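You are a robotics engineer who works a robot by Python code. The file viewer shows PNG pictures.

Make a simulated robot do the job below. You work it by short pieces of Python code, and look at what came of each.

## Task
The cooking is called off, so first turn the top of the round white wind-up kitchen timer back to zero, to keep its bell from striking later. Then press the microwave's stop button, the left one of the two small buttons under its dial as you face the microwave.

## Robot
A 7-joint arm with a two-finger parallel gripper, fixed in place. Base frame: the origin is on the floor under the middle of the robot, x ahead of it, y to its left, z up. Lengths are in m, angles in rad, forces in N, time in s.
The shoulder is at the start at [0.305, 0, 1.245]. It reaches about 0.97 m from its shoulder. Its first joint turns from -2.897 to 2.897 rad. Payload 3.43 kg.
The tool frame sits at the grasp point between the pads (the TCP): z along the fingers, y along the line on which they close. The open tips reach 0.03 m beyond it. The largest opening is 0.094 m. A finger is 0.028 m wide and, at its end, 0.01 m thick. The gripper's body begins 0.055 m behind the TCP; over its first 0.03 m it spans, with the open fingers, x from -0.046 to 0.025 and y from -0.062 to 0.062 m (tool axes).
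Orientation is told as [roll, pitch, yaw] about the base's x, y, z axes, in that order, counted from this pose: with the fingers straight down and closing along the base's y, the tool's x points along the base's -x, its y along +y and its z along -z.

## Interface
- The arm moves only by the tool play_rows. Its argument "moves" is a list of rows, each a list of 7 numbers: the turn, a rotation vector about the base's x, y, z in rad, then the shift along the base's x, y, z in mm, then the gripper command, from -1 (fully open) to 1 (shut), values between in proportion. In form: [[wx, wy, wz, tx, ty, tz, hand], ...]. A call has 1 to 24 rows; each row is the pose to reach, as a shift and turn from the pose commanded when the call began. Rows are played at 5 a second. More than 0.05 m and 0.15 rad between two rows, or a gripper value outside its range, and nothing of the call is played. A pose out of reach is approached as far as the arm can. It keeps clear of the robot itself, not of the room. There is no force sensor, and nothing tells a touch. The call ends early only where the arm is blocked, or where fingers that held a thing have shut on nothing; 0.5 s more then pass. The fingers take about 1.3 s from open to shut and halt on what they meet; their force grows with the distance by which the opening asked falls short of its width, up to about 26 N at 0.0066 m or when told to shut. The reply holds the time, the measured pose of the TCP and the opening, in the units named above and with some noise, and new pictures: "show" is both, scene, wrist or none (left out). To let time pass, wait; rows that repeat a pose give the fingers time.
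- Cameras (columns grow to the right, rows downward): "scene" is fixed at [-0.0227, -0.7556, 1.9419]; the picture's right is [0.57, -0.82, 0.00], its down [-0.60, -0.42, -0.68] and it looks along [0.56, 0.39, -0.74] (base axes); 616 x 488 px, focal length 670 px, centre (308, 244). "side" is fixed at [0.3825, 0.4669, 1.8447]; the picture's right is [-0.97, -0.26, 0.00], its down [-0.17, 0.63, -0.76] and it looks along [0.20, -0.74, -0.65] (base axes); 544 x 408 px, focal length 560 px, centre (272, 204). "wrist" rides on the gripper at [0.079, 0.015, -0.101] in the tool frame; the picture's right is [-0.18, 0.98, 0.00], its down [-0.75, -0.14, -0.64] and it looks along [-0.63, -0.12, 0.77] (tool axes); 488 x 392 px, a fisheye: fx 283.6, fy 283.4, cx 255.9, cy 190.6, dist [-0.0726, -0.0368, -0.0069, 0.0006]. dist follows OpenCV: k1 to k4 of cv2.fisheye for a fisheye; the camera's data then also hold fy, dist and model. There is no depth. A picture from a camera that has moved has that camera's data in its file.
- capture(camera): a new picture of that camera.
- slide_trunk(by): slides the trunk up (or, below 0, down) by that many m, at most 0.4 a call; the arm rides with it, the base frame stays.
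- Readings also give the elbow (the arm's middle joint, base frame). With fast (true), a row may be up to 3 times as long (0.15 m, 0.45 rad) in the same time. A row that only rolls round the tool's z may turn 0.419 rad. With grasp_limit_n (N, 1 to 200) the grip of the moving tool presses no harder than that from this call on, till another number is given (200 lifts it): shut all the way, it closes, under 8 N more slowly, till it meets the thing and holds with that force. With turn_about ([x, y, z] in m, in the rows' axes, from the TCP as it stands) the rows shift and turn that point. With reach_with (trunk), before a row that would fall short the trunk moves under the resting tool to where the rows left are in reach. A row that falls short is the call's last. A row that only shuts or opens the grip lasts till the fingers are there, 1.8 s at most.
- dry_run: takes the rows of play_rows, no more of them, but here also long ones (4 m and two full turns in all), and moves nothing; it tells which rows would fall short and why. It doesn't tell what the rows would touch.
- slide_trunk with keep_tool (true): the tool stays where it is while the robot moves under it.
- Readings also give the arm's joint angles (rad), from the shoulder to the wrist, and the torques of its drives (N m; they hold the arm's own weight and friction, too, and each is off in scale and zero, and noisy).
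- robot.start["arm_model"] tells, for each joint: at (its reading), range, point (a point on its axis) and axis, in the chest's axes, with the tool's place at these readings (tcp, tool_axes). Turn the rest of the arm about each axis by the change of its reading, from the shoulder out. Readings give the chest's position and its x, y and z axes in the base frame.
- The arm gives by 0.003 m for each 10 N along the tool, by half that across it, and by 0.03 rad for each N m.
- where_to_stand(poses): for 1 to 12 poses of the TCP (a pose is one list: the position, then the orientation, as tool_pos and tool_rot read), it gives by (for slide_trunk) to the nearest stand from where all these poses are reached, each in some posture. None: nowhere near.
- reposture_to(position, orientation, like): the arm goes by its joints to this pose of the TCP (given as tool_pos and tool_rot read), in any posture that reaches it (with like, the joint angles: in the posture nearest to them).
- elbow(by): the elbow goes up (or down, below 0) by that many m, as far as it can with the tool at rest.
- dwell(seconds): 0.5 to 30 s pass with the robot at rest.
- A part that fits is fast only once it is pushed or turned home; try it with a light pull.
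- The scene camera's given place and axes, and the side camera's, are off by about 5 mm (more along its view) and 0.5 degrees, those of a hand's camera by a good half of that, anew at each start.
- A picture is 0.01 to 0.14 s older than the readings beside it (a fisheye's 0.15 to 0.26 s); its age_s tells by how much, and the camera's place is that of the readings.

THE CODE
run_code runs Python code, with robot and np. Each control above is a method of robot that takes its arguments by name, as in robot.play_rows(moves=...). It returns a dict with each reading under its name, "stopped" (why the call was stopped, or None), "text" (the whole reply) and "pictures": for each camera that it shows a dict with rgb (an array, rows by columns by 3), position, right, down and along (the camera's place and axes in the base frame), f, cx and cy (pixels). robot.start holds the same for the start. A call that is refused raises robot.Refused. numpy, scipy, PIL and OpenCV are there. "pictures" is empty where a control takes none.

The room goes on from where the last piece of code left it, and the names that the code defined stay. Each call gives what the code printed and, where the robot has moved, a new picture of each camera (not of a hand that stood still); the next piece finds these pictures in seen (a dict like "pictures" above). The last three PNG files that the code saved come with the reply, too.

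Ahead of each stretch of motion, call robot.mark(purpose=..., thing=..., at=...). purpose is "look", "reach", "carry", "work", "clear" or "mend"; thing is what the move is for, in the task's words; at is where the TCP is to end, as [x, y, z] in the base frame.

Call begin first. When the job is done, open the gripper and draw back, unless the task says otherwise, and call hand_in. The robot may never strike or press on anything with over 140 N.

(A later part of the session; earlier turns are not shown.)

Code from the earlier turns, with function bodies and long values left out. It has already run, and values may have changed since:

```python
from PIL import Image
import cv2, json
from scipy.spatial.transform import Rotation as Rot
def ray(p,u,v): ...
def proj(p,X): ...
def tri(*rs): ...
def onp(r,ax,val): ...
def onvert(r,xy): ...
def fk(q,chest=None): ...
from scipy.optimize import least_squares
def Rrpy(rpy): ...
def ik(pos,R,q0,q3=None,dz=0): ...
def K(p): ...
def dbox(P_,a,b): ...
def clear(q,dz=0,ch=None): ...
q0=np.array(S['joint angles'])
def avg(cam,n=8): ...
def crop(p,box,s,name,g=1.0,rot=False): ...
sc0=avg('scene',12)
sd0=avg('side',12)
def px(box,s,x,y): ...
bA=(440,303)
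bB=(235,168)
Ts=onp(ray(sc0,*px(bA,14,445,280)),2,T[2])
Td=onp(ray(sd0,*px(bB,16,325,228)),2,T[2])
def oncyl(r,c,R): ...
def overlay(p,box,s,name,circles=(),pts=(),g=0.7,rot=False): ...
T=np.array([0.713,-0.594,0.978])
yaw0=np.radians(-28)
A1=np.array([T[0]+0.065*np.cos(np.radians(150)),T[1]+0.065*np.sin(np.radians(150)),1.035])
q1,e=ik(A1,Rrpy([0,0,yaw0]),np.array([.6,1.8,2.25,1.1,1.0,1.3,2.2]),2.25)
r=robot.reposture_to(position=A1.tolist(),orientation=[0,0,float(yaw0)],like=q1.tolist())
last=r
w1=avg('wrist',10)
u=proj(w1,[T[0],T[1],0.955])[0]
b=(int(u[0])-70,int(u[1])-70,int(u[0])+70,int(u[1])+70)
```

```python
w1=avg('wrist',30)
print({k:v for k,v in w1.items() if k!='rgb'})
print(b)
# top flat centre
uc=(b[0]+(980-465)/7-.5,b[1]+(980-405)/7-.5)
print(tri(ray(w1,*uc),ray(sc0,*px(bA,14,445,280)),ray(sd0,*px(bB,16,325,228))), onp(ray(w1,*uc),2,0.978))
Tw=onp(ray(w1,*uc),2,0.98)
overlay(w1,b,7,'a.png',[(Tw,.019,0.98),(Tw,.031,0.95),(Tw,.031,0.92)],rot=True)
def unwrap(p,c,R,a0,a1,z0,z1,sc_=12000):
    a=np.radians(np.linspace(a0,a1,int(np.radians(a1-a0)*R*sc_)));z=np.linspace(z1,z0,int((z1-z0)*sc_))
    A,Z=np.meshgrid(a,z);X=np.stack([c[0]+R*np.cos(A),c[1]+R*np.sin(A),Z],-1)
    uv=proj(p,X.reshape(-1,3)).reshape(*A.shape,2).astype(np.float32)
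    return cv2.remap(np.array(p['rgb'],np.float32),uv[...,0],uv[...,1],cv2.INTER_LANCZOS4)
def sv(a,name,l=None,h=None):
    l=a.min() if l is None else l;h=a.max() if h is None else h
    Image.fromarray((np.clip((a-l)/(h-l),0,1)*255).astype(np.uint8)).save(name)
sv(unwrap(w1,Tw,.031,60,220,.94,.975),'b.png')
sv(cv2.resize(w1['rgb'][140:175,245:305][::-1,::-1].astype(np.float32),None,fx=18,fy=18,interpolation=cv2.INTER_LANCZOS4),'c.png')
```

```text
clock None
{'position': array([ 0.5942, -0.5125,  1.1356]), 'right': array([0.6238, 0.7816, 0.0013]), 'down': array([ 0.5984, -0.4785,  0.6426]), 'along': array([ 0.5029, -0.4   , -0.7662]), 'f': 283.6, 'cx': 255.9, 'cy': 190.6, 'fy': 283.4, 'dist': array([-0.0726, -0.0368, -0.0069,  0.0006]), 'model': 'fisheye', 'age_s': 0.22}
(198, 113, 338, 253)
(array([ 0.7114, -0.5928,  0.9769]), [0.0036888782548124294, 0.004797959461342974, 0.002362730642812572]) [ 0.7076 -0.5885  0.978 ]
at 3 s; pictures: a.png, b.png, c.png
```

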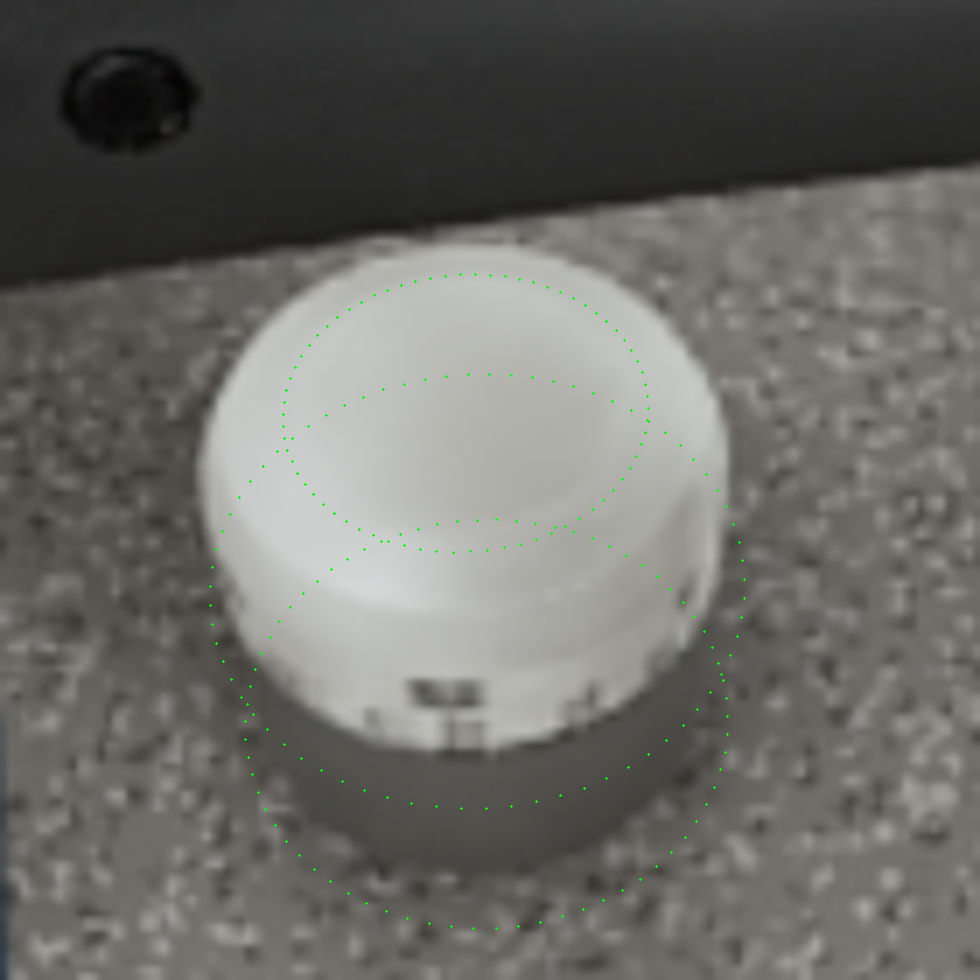

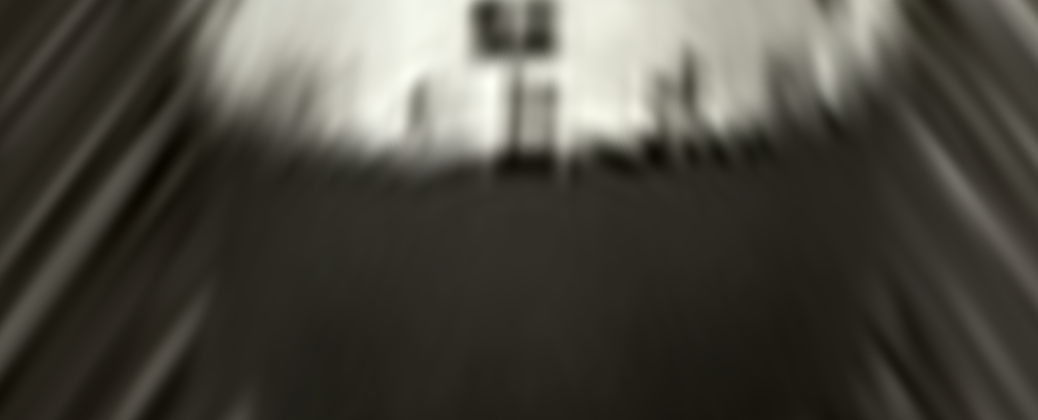

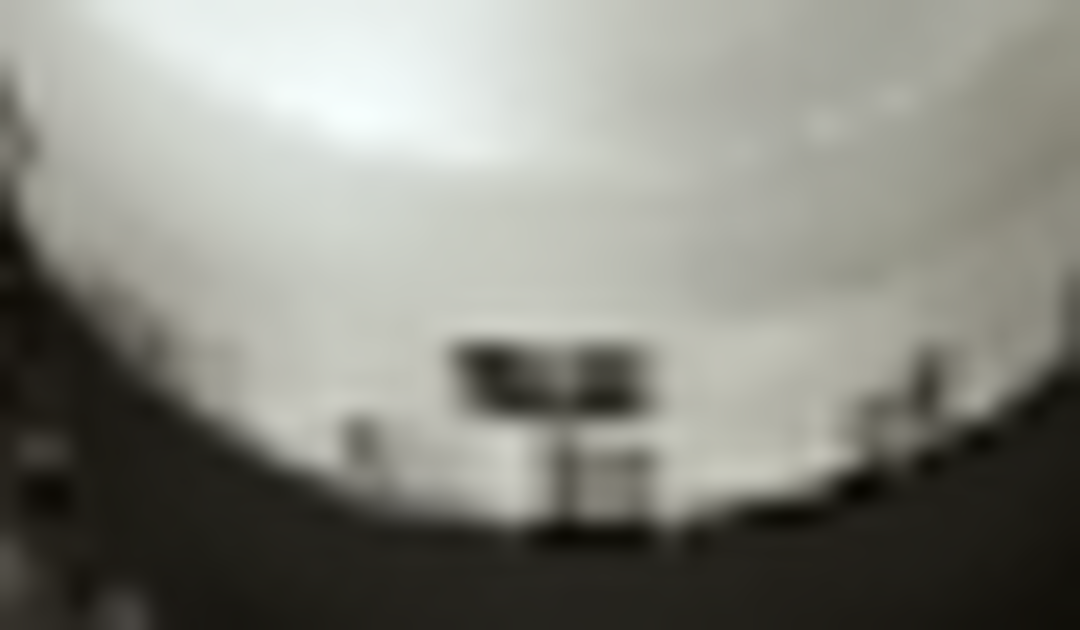

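```python
def whitehull(p,box,thr,seed,s=8):
    g=np.array(p['rgb'],np.float32)[box[1]:box[3],box[0]:box[2]].mean(2)
    g=cv2.resize(g,None,fx=s,fy=s,interpolation=cv2.INTER_CUBIC)
    m=(g>thr).astype(np.uint8)
    m=cv2.morphologyEx(m,cv2.MORPH_OPEN,cv2.getStructuringElement(cv2.MORPH_ELLIPSE,(5*s+1,5*s+1)))
    n,lab=cv2.connectedComponents(m);m=lab==lab[int((seed[1]-box[1])*s),int((seed[0]-box[0])*s)]
    ys,xs=np.nonzero(m);h=cv2.convexHull(np.stack([xs,ys],1))[:,0]
    return (h+.5)/s-.5+box[:2]
print(w1['rgb'][125:225:3,270].mean(1)); print(sc0['rgb'][308:360,469].mean(1))
hw=whitehull(w1,b,100,(270,185));hs=whitehull(sc0,(440,303,500,363),115,(470,325))
D=np.stack([np.cos(np.linspace(0,2*np.pi,36,endpoint=False)),np.sin(np.linspace(0,2*np.pi,36,endpoint=False))],1)
th=np.linspace(0,2*np.pi,180,endpoint=False)
def circ(c,R,z): return np.stack([c[0]+R*np.cos(th),c[1]+R*np.sin(th),z+0*th],1)
def model(c,sh):
    R,r2,h2,r3,h3=sh
    return np.vstack([circ(c,R,c[2]),circ(c,r2,c[2]+h2),circ(c,r3,c[2]+h3)])
def res(x):
    c=x[:3];sh=x[3:8];off=x[8:11]
    e1=(proj(w1,model(c,sh))@D.T).max(0)-(hw@D.T).max(0)
    e2=(proj(sc0,model(c+off,sh))@D.T).max(0)-(hs@D.T).max(0)
    return np.r_[e1,e2,off/0.01*.5,(sh-[.03,.029,.018,.026,.026])/.01*.3]
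s=least_squares(res,[.711,-.592,.95,.03,.029,.018,.026,.026,0,0,0],x_scale=.001)
print(s.x,np.std(s.fun[:72]))
c=s.x[:3];sh=s.x[3:8]
overlay(w1,b,7,'a.png',[(c,sh[0],c[2]),(c,sh[1],c[2]+sh[2]),(c,sh[3],c[2]+sh[4]),(c,sh[0],c[2]-.03)],rot=True)
cs=c+s.x[8:]
overlay(sc0,(440,303,500,363),14,'b.png',[(cs,sh[0],cs[2]),(cs,sh[1],cs[2]+sh[2]),(cs,sh[3],cs[2]+sh[4]),(cs,sh[0],cs[2]-.03)])
Rt=Rrpy(last['tool_rot']);pt=np.array(last['tool_pos'])
overlay(w1,(80,80,450,260),3,'c.png',pts=[pt+Rt@np.array([x,y,.03]) for x in(-.014,.014) for y in(-.047,.047,-.057,.057)],g=.5)
```

```text
[ 55.1111  40.0111  42.8444  46.7111  49.4     51.2889  52.0111  97.3111 106.4111  61.3556 102.1778 155.5778 155.5778 158.5333 160.1556 158.5556
 159.6    159.0333 150.2778 150.6667 151.1333 152.0778 153.4222 153.7556 155.4778 157.6778 161.0889 164.1778 169.1556 172.4778 157.9556  95.2889
  15.7778  16.6444]
[ 45.5833  55.8056  33.      30.2778 212.1389 180.3056 187.     191.9444 190.6944 193.     193.3889 193.6389 193.8889 193.8889 195.     193.75
 195.0278 194.6944 196.0833 196.1389 196.9444 197.9722 197.1389 203.6111 206.9444 206.1667 205.9722 206.1111 211.1667 186.7222 169.2778 157.8889
 155.8611 125.5556  97.4167 141.2778 112.     126.9167  43.0278  62.8611  60.5278  56.75    52.9722  51.4167  45.5833  43.8056  40.6389  36.4167
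  49.6667  43.8056  31.8056  42.3611]
[ 0.7138 -0.5919  0.9456  0.0294  0.03    0.0174  0.0281  0.0221  0.0038 -0.0007  0.0027] 0.3875380822400063
at 3 s; pictures: a.png, b.png, c.png
```

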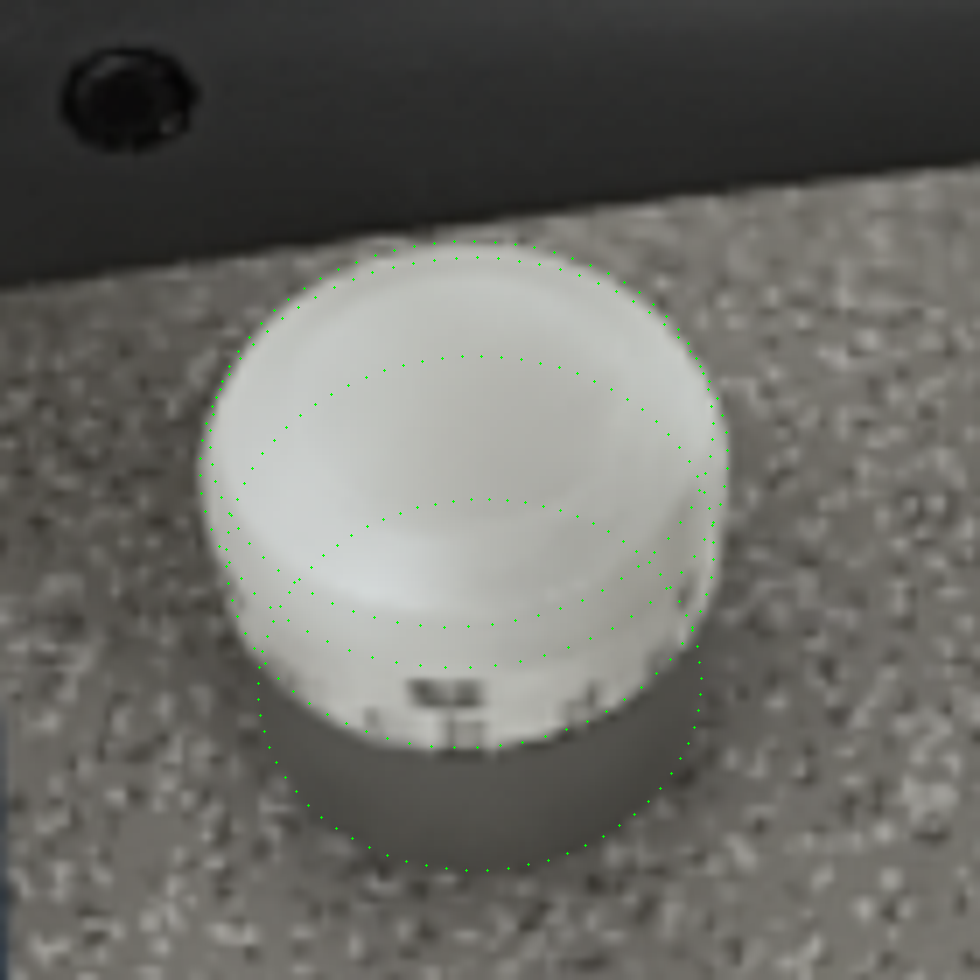

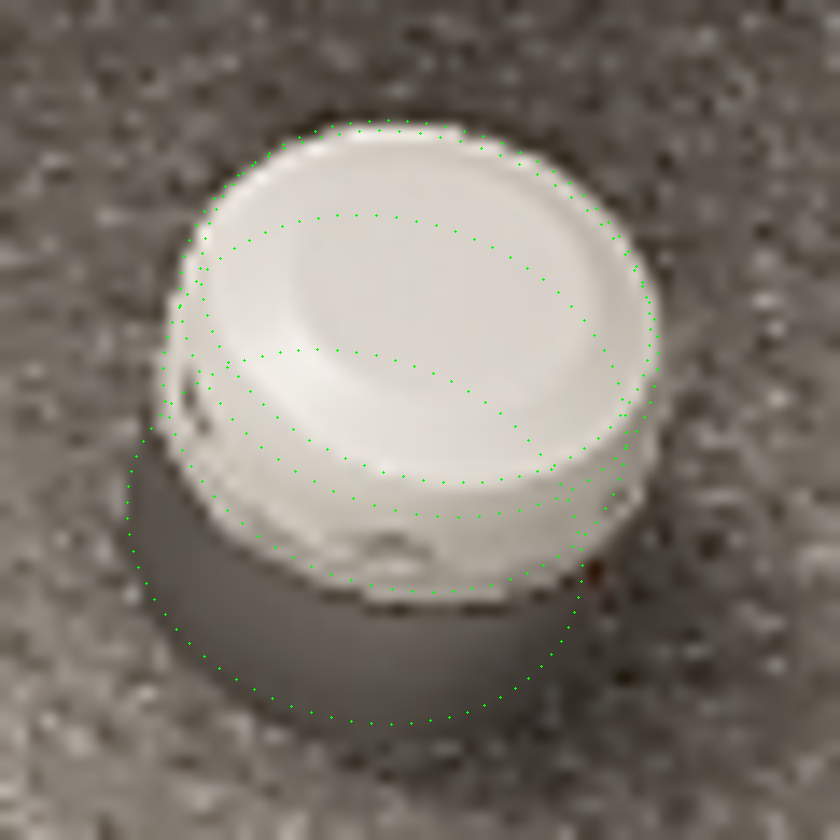

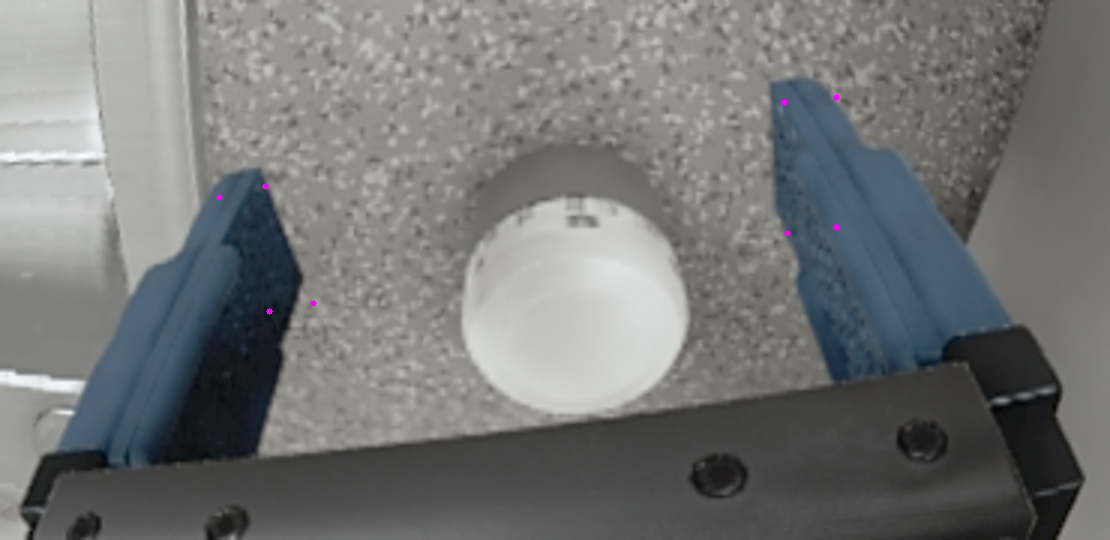

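```python
# hand camera correction from the finger tips
tipsobs=np.array([[281.5,223],[774,143.5]])/3+80-.5
def corr(p,dc):
    q=dict(p);q['position']=np.array(p['position'])+dc[0]*np.array(p['right'])+dc[1]*np.array(p['down'])+dc[2]*np.array(p['along']);return q
tips=np.array([pt+Rt@np.array([0,y,.03]) for y in(-.047,.047)])
s2=least_squares(lambda d:np.r_[(proj(corr(w1,d),tips)-tipsobs).ravel(),d/.003*.7],[0,0,0],x_scale=.001);DC=s2.x;print(DC,s2.fun)
cmd_p=A1.copy();cmd_R=Rrpy([0,0,yaw0])
def rows(ps,Rs,hs):
    return [[*map(float,Rot.from_matrix(R@cmd_R.T).as_rotvec()),*map(float,(np.array(p)-cmd_p)*1000),float(h)] for p,R,h in zip(ps,Rs,hs)]
def play(ps,Rs,hs,**k):
    global cmd_p,cmd_R,last
    r=robot.play_rows(moves=rows(ps,Rs,hs),**k);last=r
    cmd_p=np.array(ps[-1],float);cmd_R=Rs[-1]
    print(r['text']);print('stopped',r['stopped'],'clear',clear(r['joint angles'],ch=r['chest position']))
    return r
C=np.array([0.717,-0.5926]);yaw1=np.radians(29)
A2=np.array([*C,1.003])
sx=[.1,.25,.42,.59,.75,.88,.97,1,1];sz=[0,.02,.06,.14,.26,.42,.62,.84,1];sy=[.1,.235,.37,.51,.65,.78,.9,.97,1]
ps=[np.r_[A1[:2]+(A2[:2]-A1[:2])*a,A1[2]+(A2[2]-A1[2])*z] for a,z in zip(sx,sz)]
Rs=[Rrpy([0,0,yaw0+(yaw1-yaw0)*a]) for a in sy]
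print(robot.dry_run(moves=rows(ps,Rs,[-1]*9))['text'])
robot.mark(purpose="reach",thing="top of the kitchen timer",at=[0.717,-0.5926,0.983])
play(ps,Rs,[-1]*9)
w2=avg('wrist',20)
u=proj(corr(w2,DC),[*C,0.955])[0];print(u)
b2=(int(u[0])-80,int(u[1])-80,int(u[0])+80,int(u[1])+80)
overlay(corr(w2,DC),b2,6,'a.png',[(C,.0295,.9484),(C,.028,.9705),(C,.0295,.9184)],rot=True)
crop(w2,b2,7,'b.png',.9,rot=True)
```

```text
[ 0.002   0.0049 -0.0004] [-0.0787 -0.1406  0.1185  0.2805  0.4724  1.1534 -0.0835]
every row is in reach
clock: 5.8
tool_pos: [0.7162, -0.5923, 1.0025]
tool_rot: [0.0, -0.001, 0.507]
grip_width: 0.0939
joint angles: [0.618, 1.759, 2.152, 0.888, 1.038, 1.264, 1.269]
joint torques: [0.61, 21.19, -6.55, -7.77, -0.22, -0.16, -0.07]
elbow: [0.6135, -0.2589, 1.3005]
joints allow a turn about the tool's z of: [1.745, -4.363]
trunk travel left (down, up): [-0.36, 0.13]
chest position: [0.3081, -0.001, 1.2431]
chest axes: [[1.0, 0.0, -0.0016], [0.0, 1.0, 0.0008], [0.0016, -0.0008, 1.0]]
stopped None clear (np.float64(0.085), np.float64(0.155), array([ 0.6132, -0.2588,  1.2987]))
clock None
[251.3003 124.1853]
at 6 s; pictures: scene, wrist, side, a.png, b.png
```

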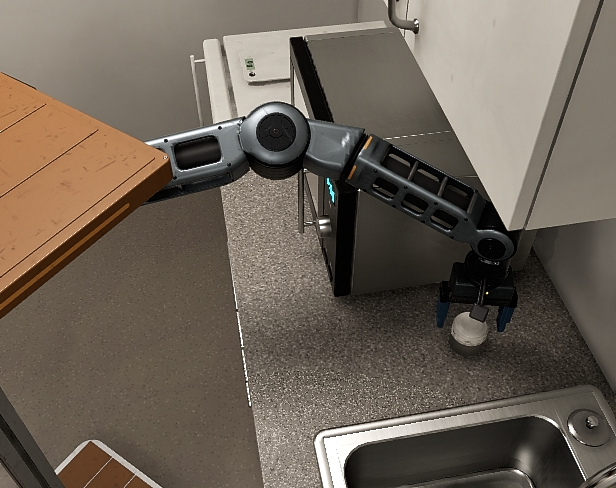

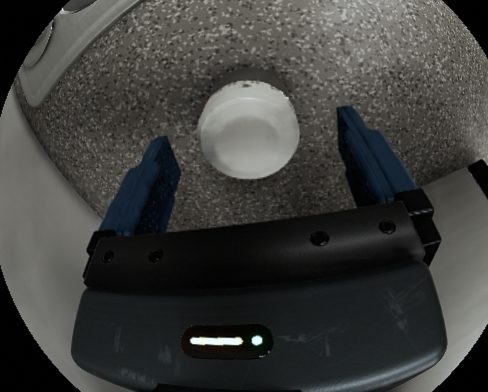

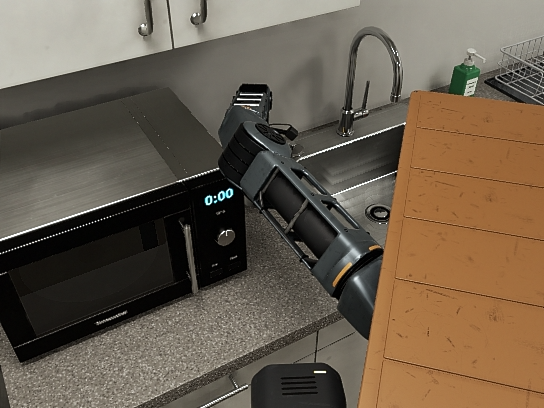

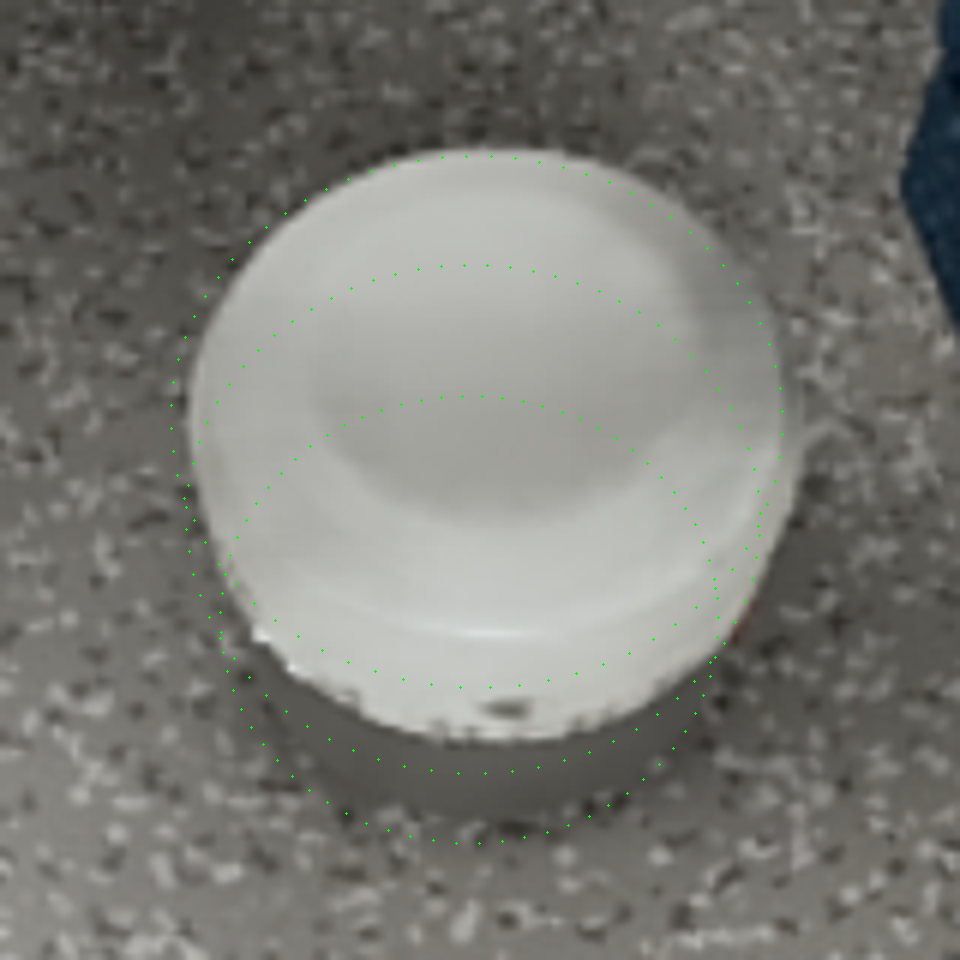

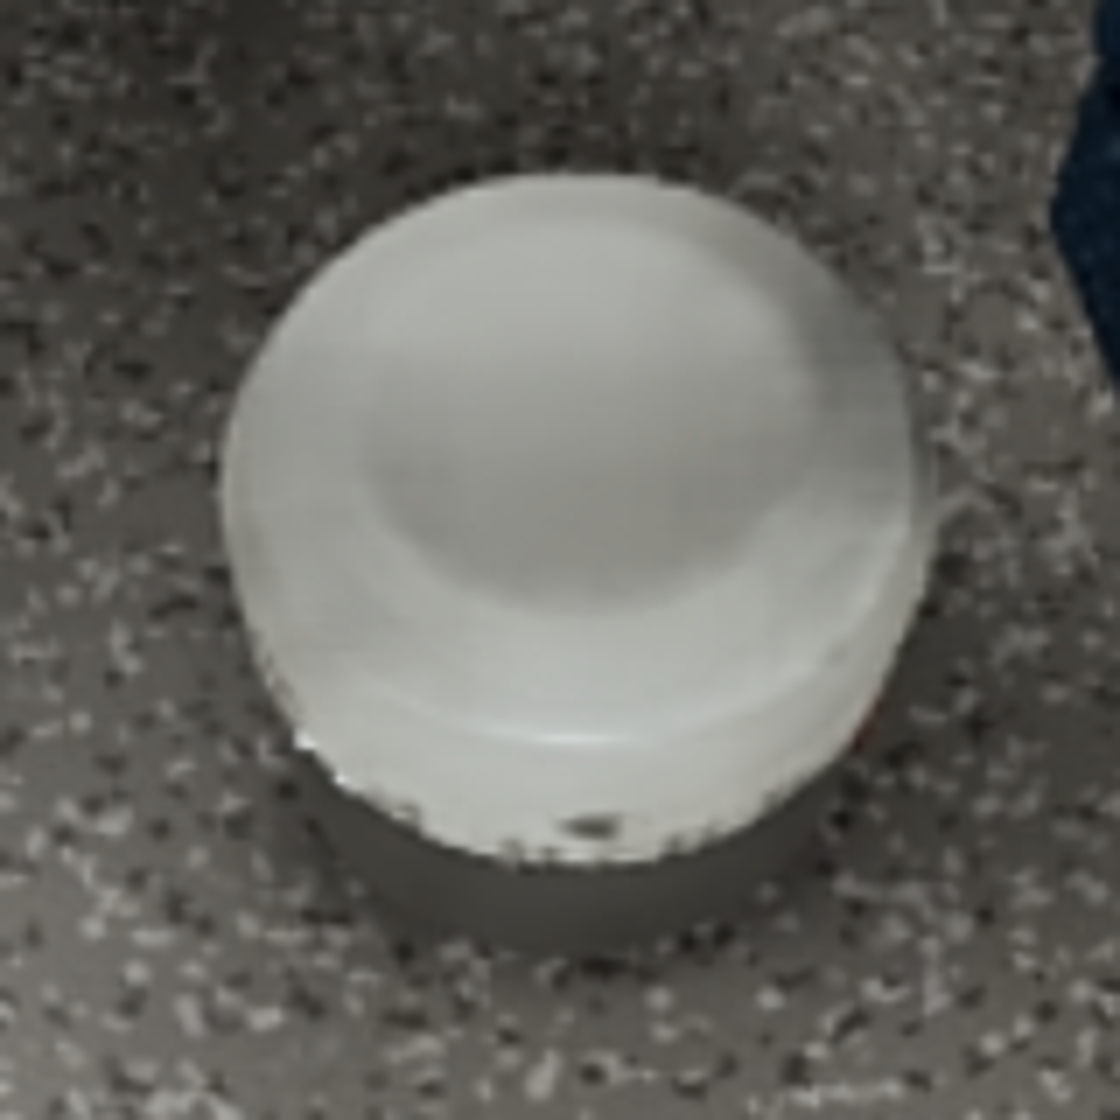

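```python
hw2=whitehull(w2,b2,108,(250,130))
def model(c,sh):
    R,r2,h2,r3,h3=sh
    return np.vstack([circ(c,R,c[2]),circ(c,r2,c[2]+h2),circ(c,r3,c[2]+h3)])
views=[(w1,hw),(w2,hw2)]
def res(x):
    c=x[:3];sh=x[3:8];off=x[8:11];dc=x[11:14]
    e=[(proj(corr(w,dc),model(c,sh))@D.T).max(0)-(h@D.T).max(0) for w,h in views]
    e2=(proj(sc0,model(c+off,sh))@D.T).max(0)-(hs@D.T).max(0)+x[14]
    return np.r_[np.concatenate(e),e2,off/0.01*.5,(sh-[.03,.029,.018,.026,.026])/.01*.3,(proj(corr(w1,dc),tips)-tipsobs).ravel()*.5,dc/.003*.4]
s=least_squares(res,[.717,-.592,.95,.03,.029,.018,.026,.026,0,0,0,*DC,0],x_scale=.001,loss='soft_l1',f_scale=.5)
print(s.x,np.std(s.fun[:108]))
c=s.x[:3];sh=s.x[3:8];dc=s.x[11:14];cs=c+s.x[8:11]
cc=[(c,sh[0],c[2]),(c,sh[1],c[2]+sh[2]),(c,sh[3],c[2]+sh[4]),(c,sh[0],c[2]-.03)]
overlay(corr(w2,dc),b2,6,'a.png',cc,rot=True)
def un(w,c,a0=100,a1=290): 
    u=unwrap(w,c,sh[0],a0,a1,c[2]-.012,c[2]+.022,10000);return (u-u.min())/(u.max()-u.min())
sv(np.vstack([un(corr(w1,dc),c),un(corr(w2,dc),c),un(sc0,cs)]),'b.png')
sv(cv2.resize(w2['rgb'][70:115,200:290][::-1,::-1].astype(np.float32),None,fx=14,fy=14,interpolation=cv2.INTER_LANCZOS4),'c.png')
def rp(b,s,x,y): return b[2]-x/s-.5,b[3]-y/s-.5
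print('w1 num',[oncyl(ray(corr(w1,dc),*rp(b,7,x,693)),c,sh[0]) for x in(408,446,483)])
print('w2 num',[oncyl(ray(corr(w2,dc),*rp(b2,7,x,826)),c,sh[0]) for x in(565,592,620)],'red',oncyl(ray(corr(w2,dc),*rp(b2,7,870,725)),c,sh[0]+.0007))
```

```text
[ 0.7205 -0.596   0.9441  0.0315  0.032   0.0169  0.0278  0.0266 -0.0001  0.004   0.0002 -0.0003  0.0061 -0.0129 -1.0658] 0.7786424751557317
w1 num [(np.float64(131.6), np.float64(0.9555)), (np.float64(139.8), np.float64(0.9562)), (np.float64(147.6), np.float64(0.956))]
w2 num [(np.float64(196.2), np.float64(0.9576)), (np.float64(200.3), np.float64(0.9575)), (np.float64(204.7), np.float64(0.9569))] red (np.float64(262.2), np.float64(0.936))
at 6 s; pictures: a.png, b.png, c.png
```

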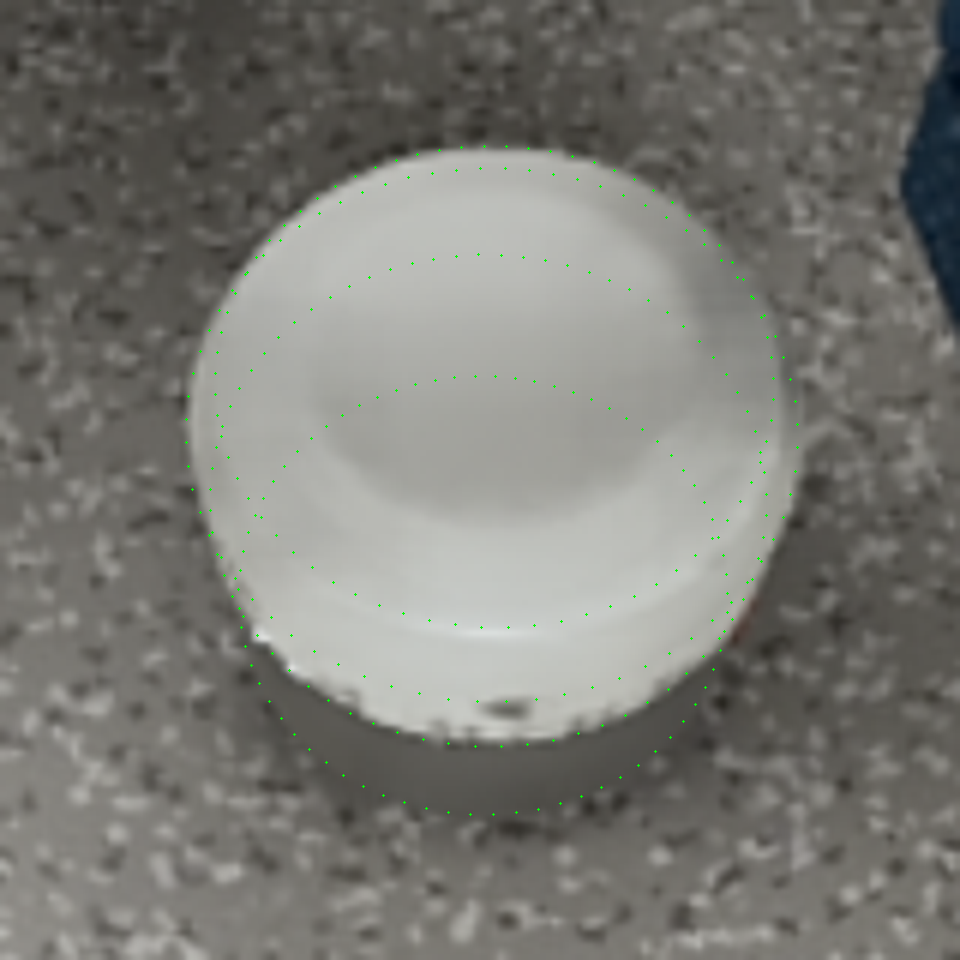

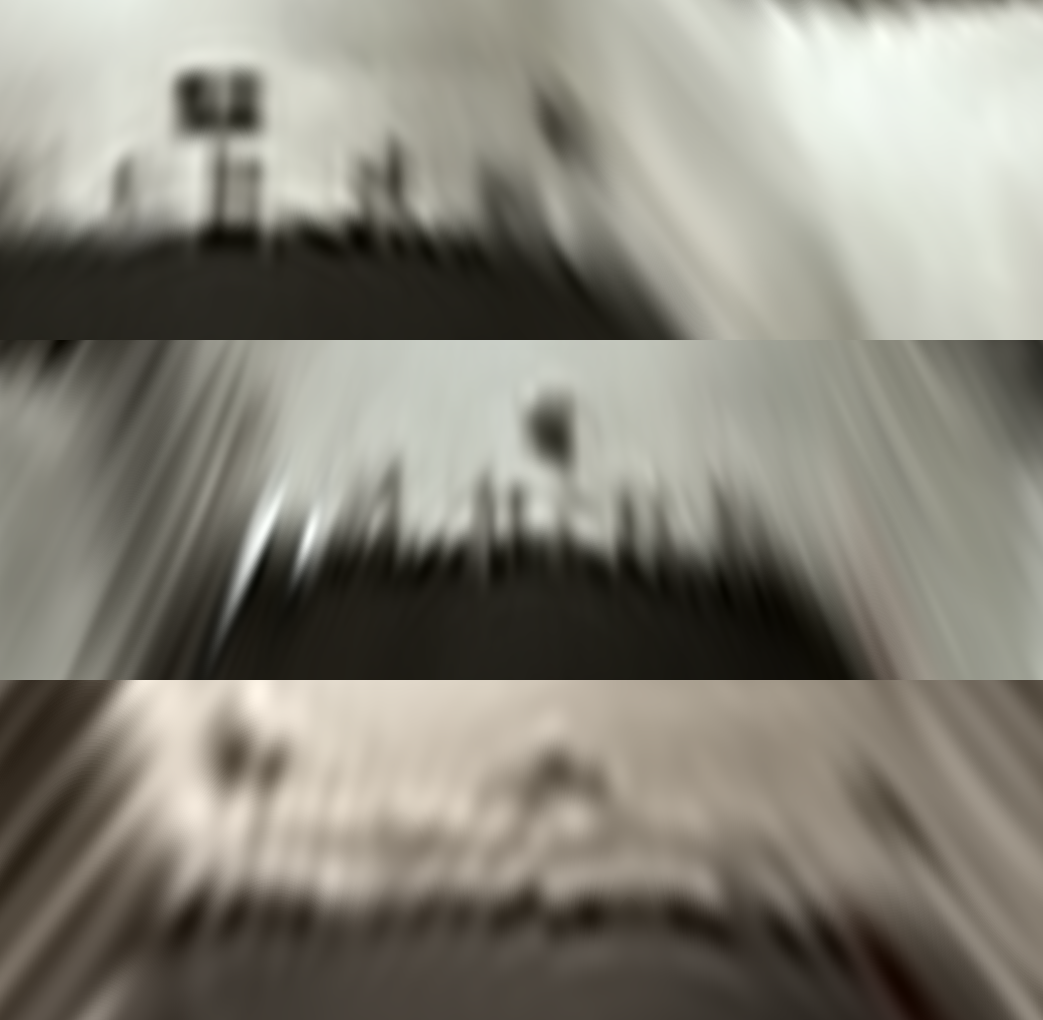

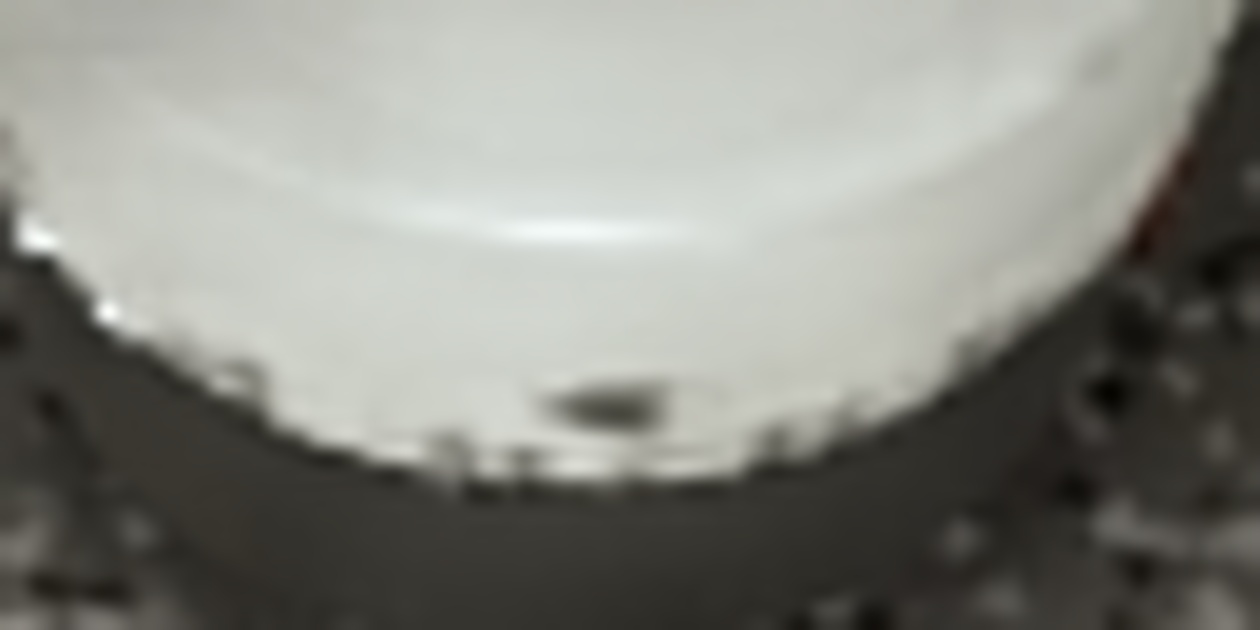

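```python
from scipy.ndimage import map_coordinates,gaussian_filter
def edges(p,X,rng=3.5):
    uv=proj(p,X);g=gaussian_filter(np.array(p['rgb'],float).mean(2),.5);out=[]
    for d in D:
        u=uv[(uv@d).argmax()];t=np.arange(-rng,rng,.1);n=np.array([-d[1],d[0]])
        pr=np.mean([map_coordinates(g,(u+k*n+t[:,None]*d).T[::-1],order=3) for k in(-2,-1,0,1,2)],0)
        out.append(u@d+t[np.gradient(pr).argmin()])
    return np.array(out)
def fit(views,x0,show=True):
    x=x0.copy()
    for it in range(2):
        E=[edges(corr(w,x[11:14]),model(x[:3],x[3:8])) for w in views];Es=edges(sc0,model(x[:3]+x[8:11],x[3:8]),2)
        def res(x):
            c=x[:3];sh=x[3:8];off=x[8:11];dc=x[11:14]
            e=[(proj(corr(w,dc),model(c,sh))@D.T).max(0)-h for w,h in zip(views,E)]
            e2=(proj(sc0,model(c+off,sh))@D.T).max(0)-Es
            return np.r_[np.concatenate(e),e2,(proj(corr(w1,dc),tips)-tipsobs).ravel()*.5]
        def rr(x):
            r=res(x);r=np.sign(r)*np.sqrt(2*.16*(np.sqrt(1+r*r/.16)-1))
            return np.r_[r,x[8:11]/0.01*.4,(x[3:8]-[.03,.029,.018,.026,.026])/.01*.3,x[11:14]/.003*.5]
        x=least_squares(rr,x,x_scale=.001).x
    if show: print(x,np.std(res(x)));print(np.round(res(x),1))
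    return x
x=fit([w1,w2],s.x[:14])
c=x[:3];sh=x[3:8];dc=x[11:14];cs=c+x[8:11]
cc=[(c,sh[0],c[2]),(c,sh[1],c[2]+sh[2]),(c,sh[3],c[2]+sh[4]),(c,sh[0],c[2]-.03)]
overlay(corr(w2,dc),b2,6,'a.png',cc,rot=True)
overlay(corr(w1,dc),b,7,'b.png',cc,rot=True)
```

```text
[ 0.7206 -0.5933  0.9443  0.0309  0.0309  0.0165  0.0259  0.0254 -0.0002  0.0005 -0.0002  0.0024  0.0042 -0.0049] 0.7201173241334324
[-0.8 -0.4 -0.3 -0.6 -0.8 -0.5 -0.1  0.1 -2.   0.1 -0.4 -0.1 -0.6 -0.8 -1.3 -0.9 -0.9 -1.  -0.9 -0.7 -0.5 -0.5 -0.6 -0.1 -0.1  0.4  0.1 -0.1 -0.6
 -0.3 -0.2 -0.2 -0.2 -0.3 -0.2 -0.3  0.4  0.2  0.2  0.4  0.1 -0.3  0.1  0.2  0.5  1.1  0.5  0.5  0.3  0.1 -0.   0.1  2.3  3.1  3.6 -0.3 -0.3  0.1
  0.1  0.5  0.4  0.1  0.4  1.   0.6  0.2  0.5 -0.2  0.   0.1 -0.1  0.2  0.9  1.6 -0.6 -0.6 -0.1  0.1 -0.1 -0.   0.1  0.3  0.1  0.2 -0.  -0.3 -0.3
 -0.2 -0.2  0.   0.3  0.2  0.1  0.1  0.1  0.  -0.1 -0.2 -0.1  0.1  0.   0.1 -0.1 -0.1 -0.2 -0.3  0.1  0.5  0.7  1.  -1.3  1.6]
at 6 s; pictures: a.png, b.png
```

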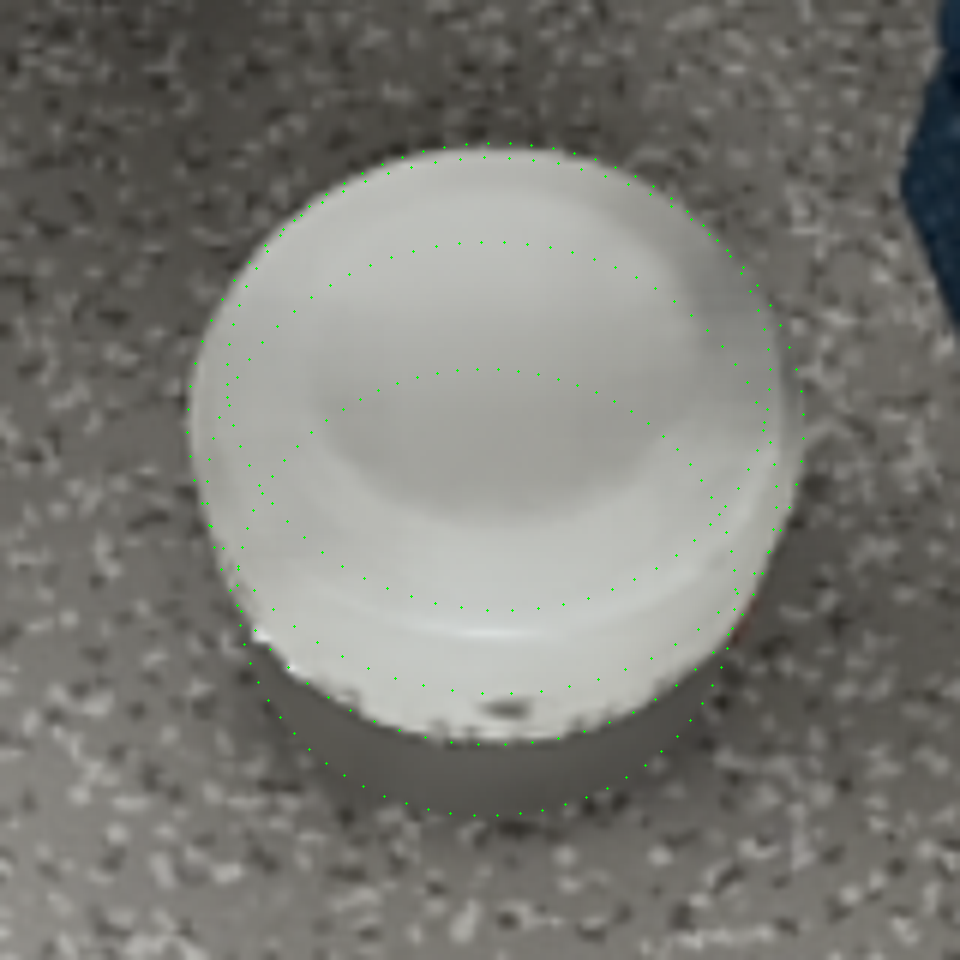

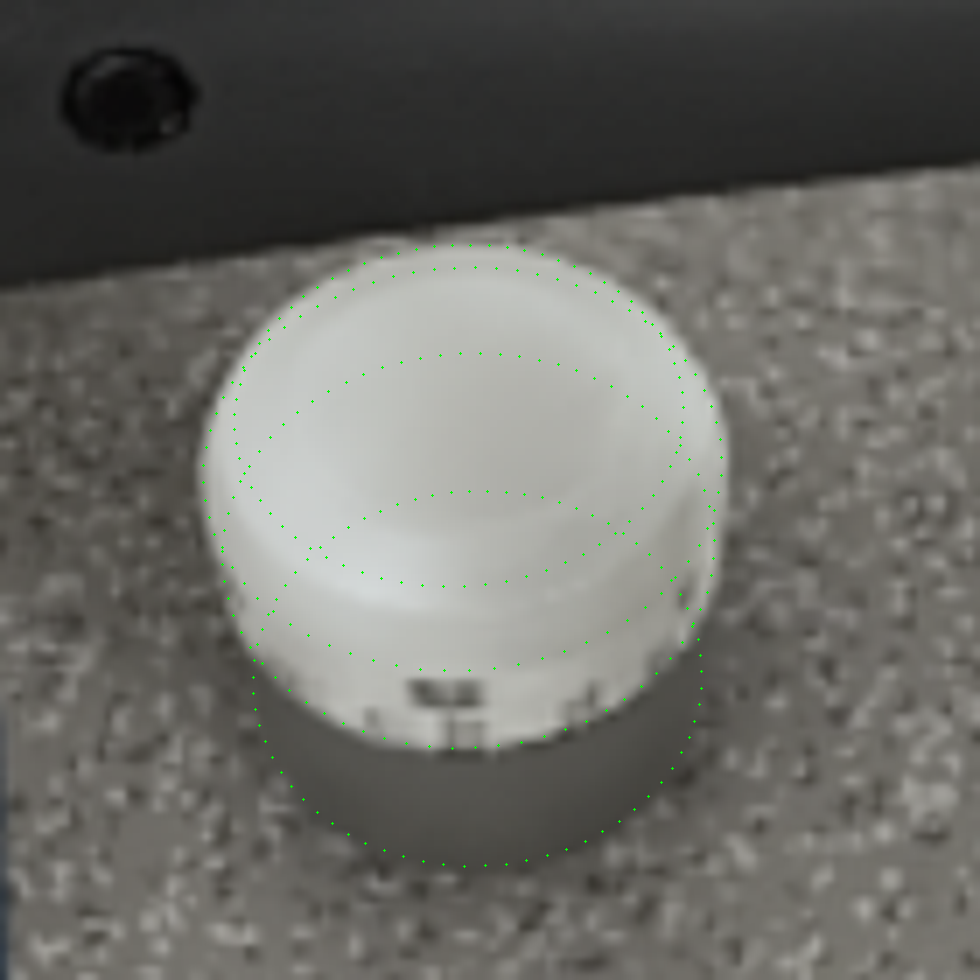

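```python
A3=np.array([0.7203,-0.5933,0.981])
q,e=ik(A3,cmd_R,np.array(last['joint angles']),2.1);print(clear(q))
play([A2+(A3-A2)*a for a in(.35,.75,1)],[cmd_R]*3,[-1]*3)
w3=avg('wrist',20)
x=fit([w1,w2,w3],x)
c=x[:3];sh=x[3:8];dc=x[11:14];cs=c+x[8:11]
cc=[(c,sh[0],c[2]),(c,sh[1],c[2]+sh[2]),(c,sh[3],c[2]+sh[4]),(c,sh[0],c[2]-.03)]
u=proj(corr(w3,dc),c+[0,0,.008])[0];b3=(int(u[0])-120,int(u[1])-80,int(u[0])+120,int(u[1])+80)
overlay(corr(w3,dc),b3,5,'a.png',cc,rot=True)
sv(np.vstack([un(corr(w,dc),c) for w in(w1,w2,w3)]),'b.png')
crop(w3,b3,6,'c.png',.9,rot=True)
```

```text
(np.float64(0.062), np.float64(0.178), array([ 0.613 , -0.2619,  1.274 ]))
clock: 6.9
tool_pos: [0.7187, -0.5939, 0.9802]
tool_rot: [0.0, 0.0, 0.505]
grip_width: 0.0939
joint angles: [0.632, 1.717, 2.157, 0.852, 1.052, 1.248, 1.285]
joint torques: [0.2, 21.23, -6.64, -7.66, -0.03, -0.25, -0.2]
elbow: [0.6068, -0.2657, 1.2839]
joints allow a turn about the tool's z of: [1.745, -4.363]
trunk travel left (down, up): [-0.36, 0.13]
chest position: [0.3081, -0.0009, 1.2431]
chest axes: [[1.0, 0.0, -0.0016], [0.0, 1.0, 0.0008], [0.0016, -0.0008, 1.0]]
stopped None clear (np.float64(0.069), np.float64(0.172), array([ 0.6112, -0.264 ,  1.2817]))
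clock None
[ 0.7201 -0.597   0.9407  0.0324  0.0322  0.0142  0.0299  0.0224  0.0256  0.0097 -0.0306 -0.0011  0.0035 -0.01  ] 1.11752049740602
[-0.6 -1.2 -0.4  0.1 -0.1 -0.1 -0.2 -0.2 -2.3 -0.2 -0.7 -0.2 -0.1 -0.1 -0.2 -0.3 -1.2 -1.  -0.7 -0.3 -0.2 -0.1 -0.3  0.1  0.1  0.5  0.2 -0.  -0.6
 -0.3 -0.1 -0.2 -0.  -0.   0.  -0.4  0.7 -0.1 -0.3 -0.1 -0.1 -0.2 -0.5 -0.8 -1.2 -0.7 -1.3 -1.2 -1.1 -0.7 -0.8 -1.   0.2  1.6  2.7 -0.3 -0.1  0.9
  1.1  1.9  1.9  1.9  2.5  3.   2.8  2.5  2.7  1.9  1.9  1.9  1.5  1.2 -0.8 -1.3  0.3  1.1  1.2  1.1  1.4  1.3  1.   1.4  0.8  1.1  0.6  0.8  0.5
 -0.5  1.4  1.8  3.5  3.6 -0.6 -0.7 -1.  -0.9 -0.8 -0.9 -1.1 -0.7 -1.  -1.5 -0.4 -0.3 -0.4 -0.2 -0.2 -0.5  1.2  1.8 -0.3 -0.2  0.1  0.3  0.1  0.2
  0.3  0.4  0.3  0.3  0.2 -0.2 -0.1 -0.  -0.   0.3  0.6  0.4  0.2  0.1  0.   0.1  0.3  0.2  0.1  0.2  0.1  0.2 -0.   0.1  0.   0.1  0.1  0.4  4.6
  2.   0.4  3.2]
at 7 s; pictures: scene, wrist, side, a.png, b.png, c.png
```

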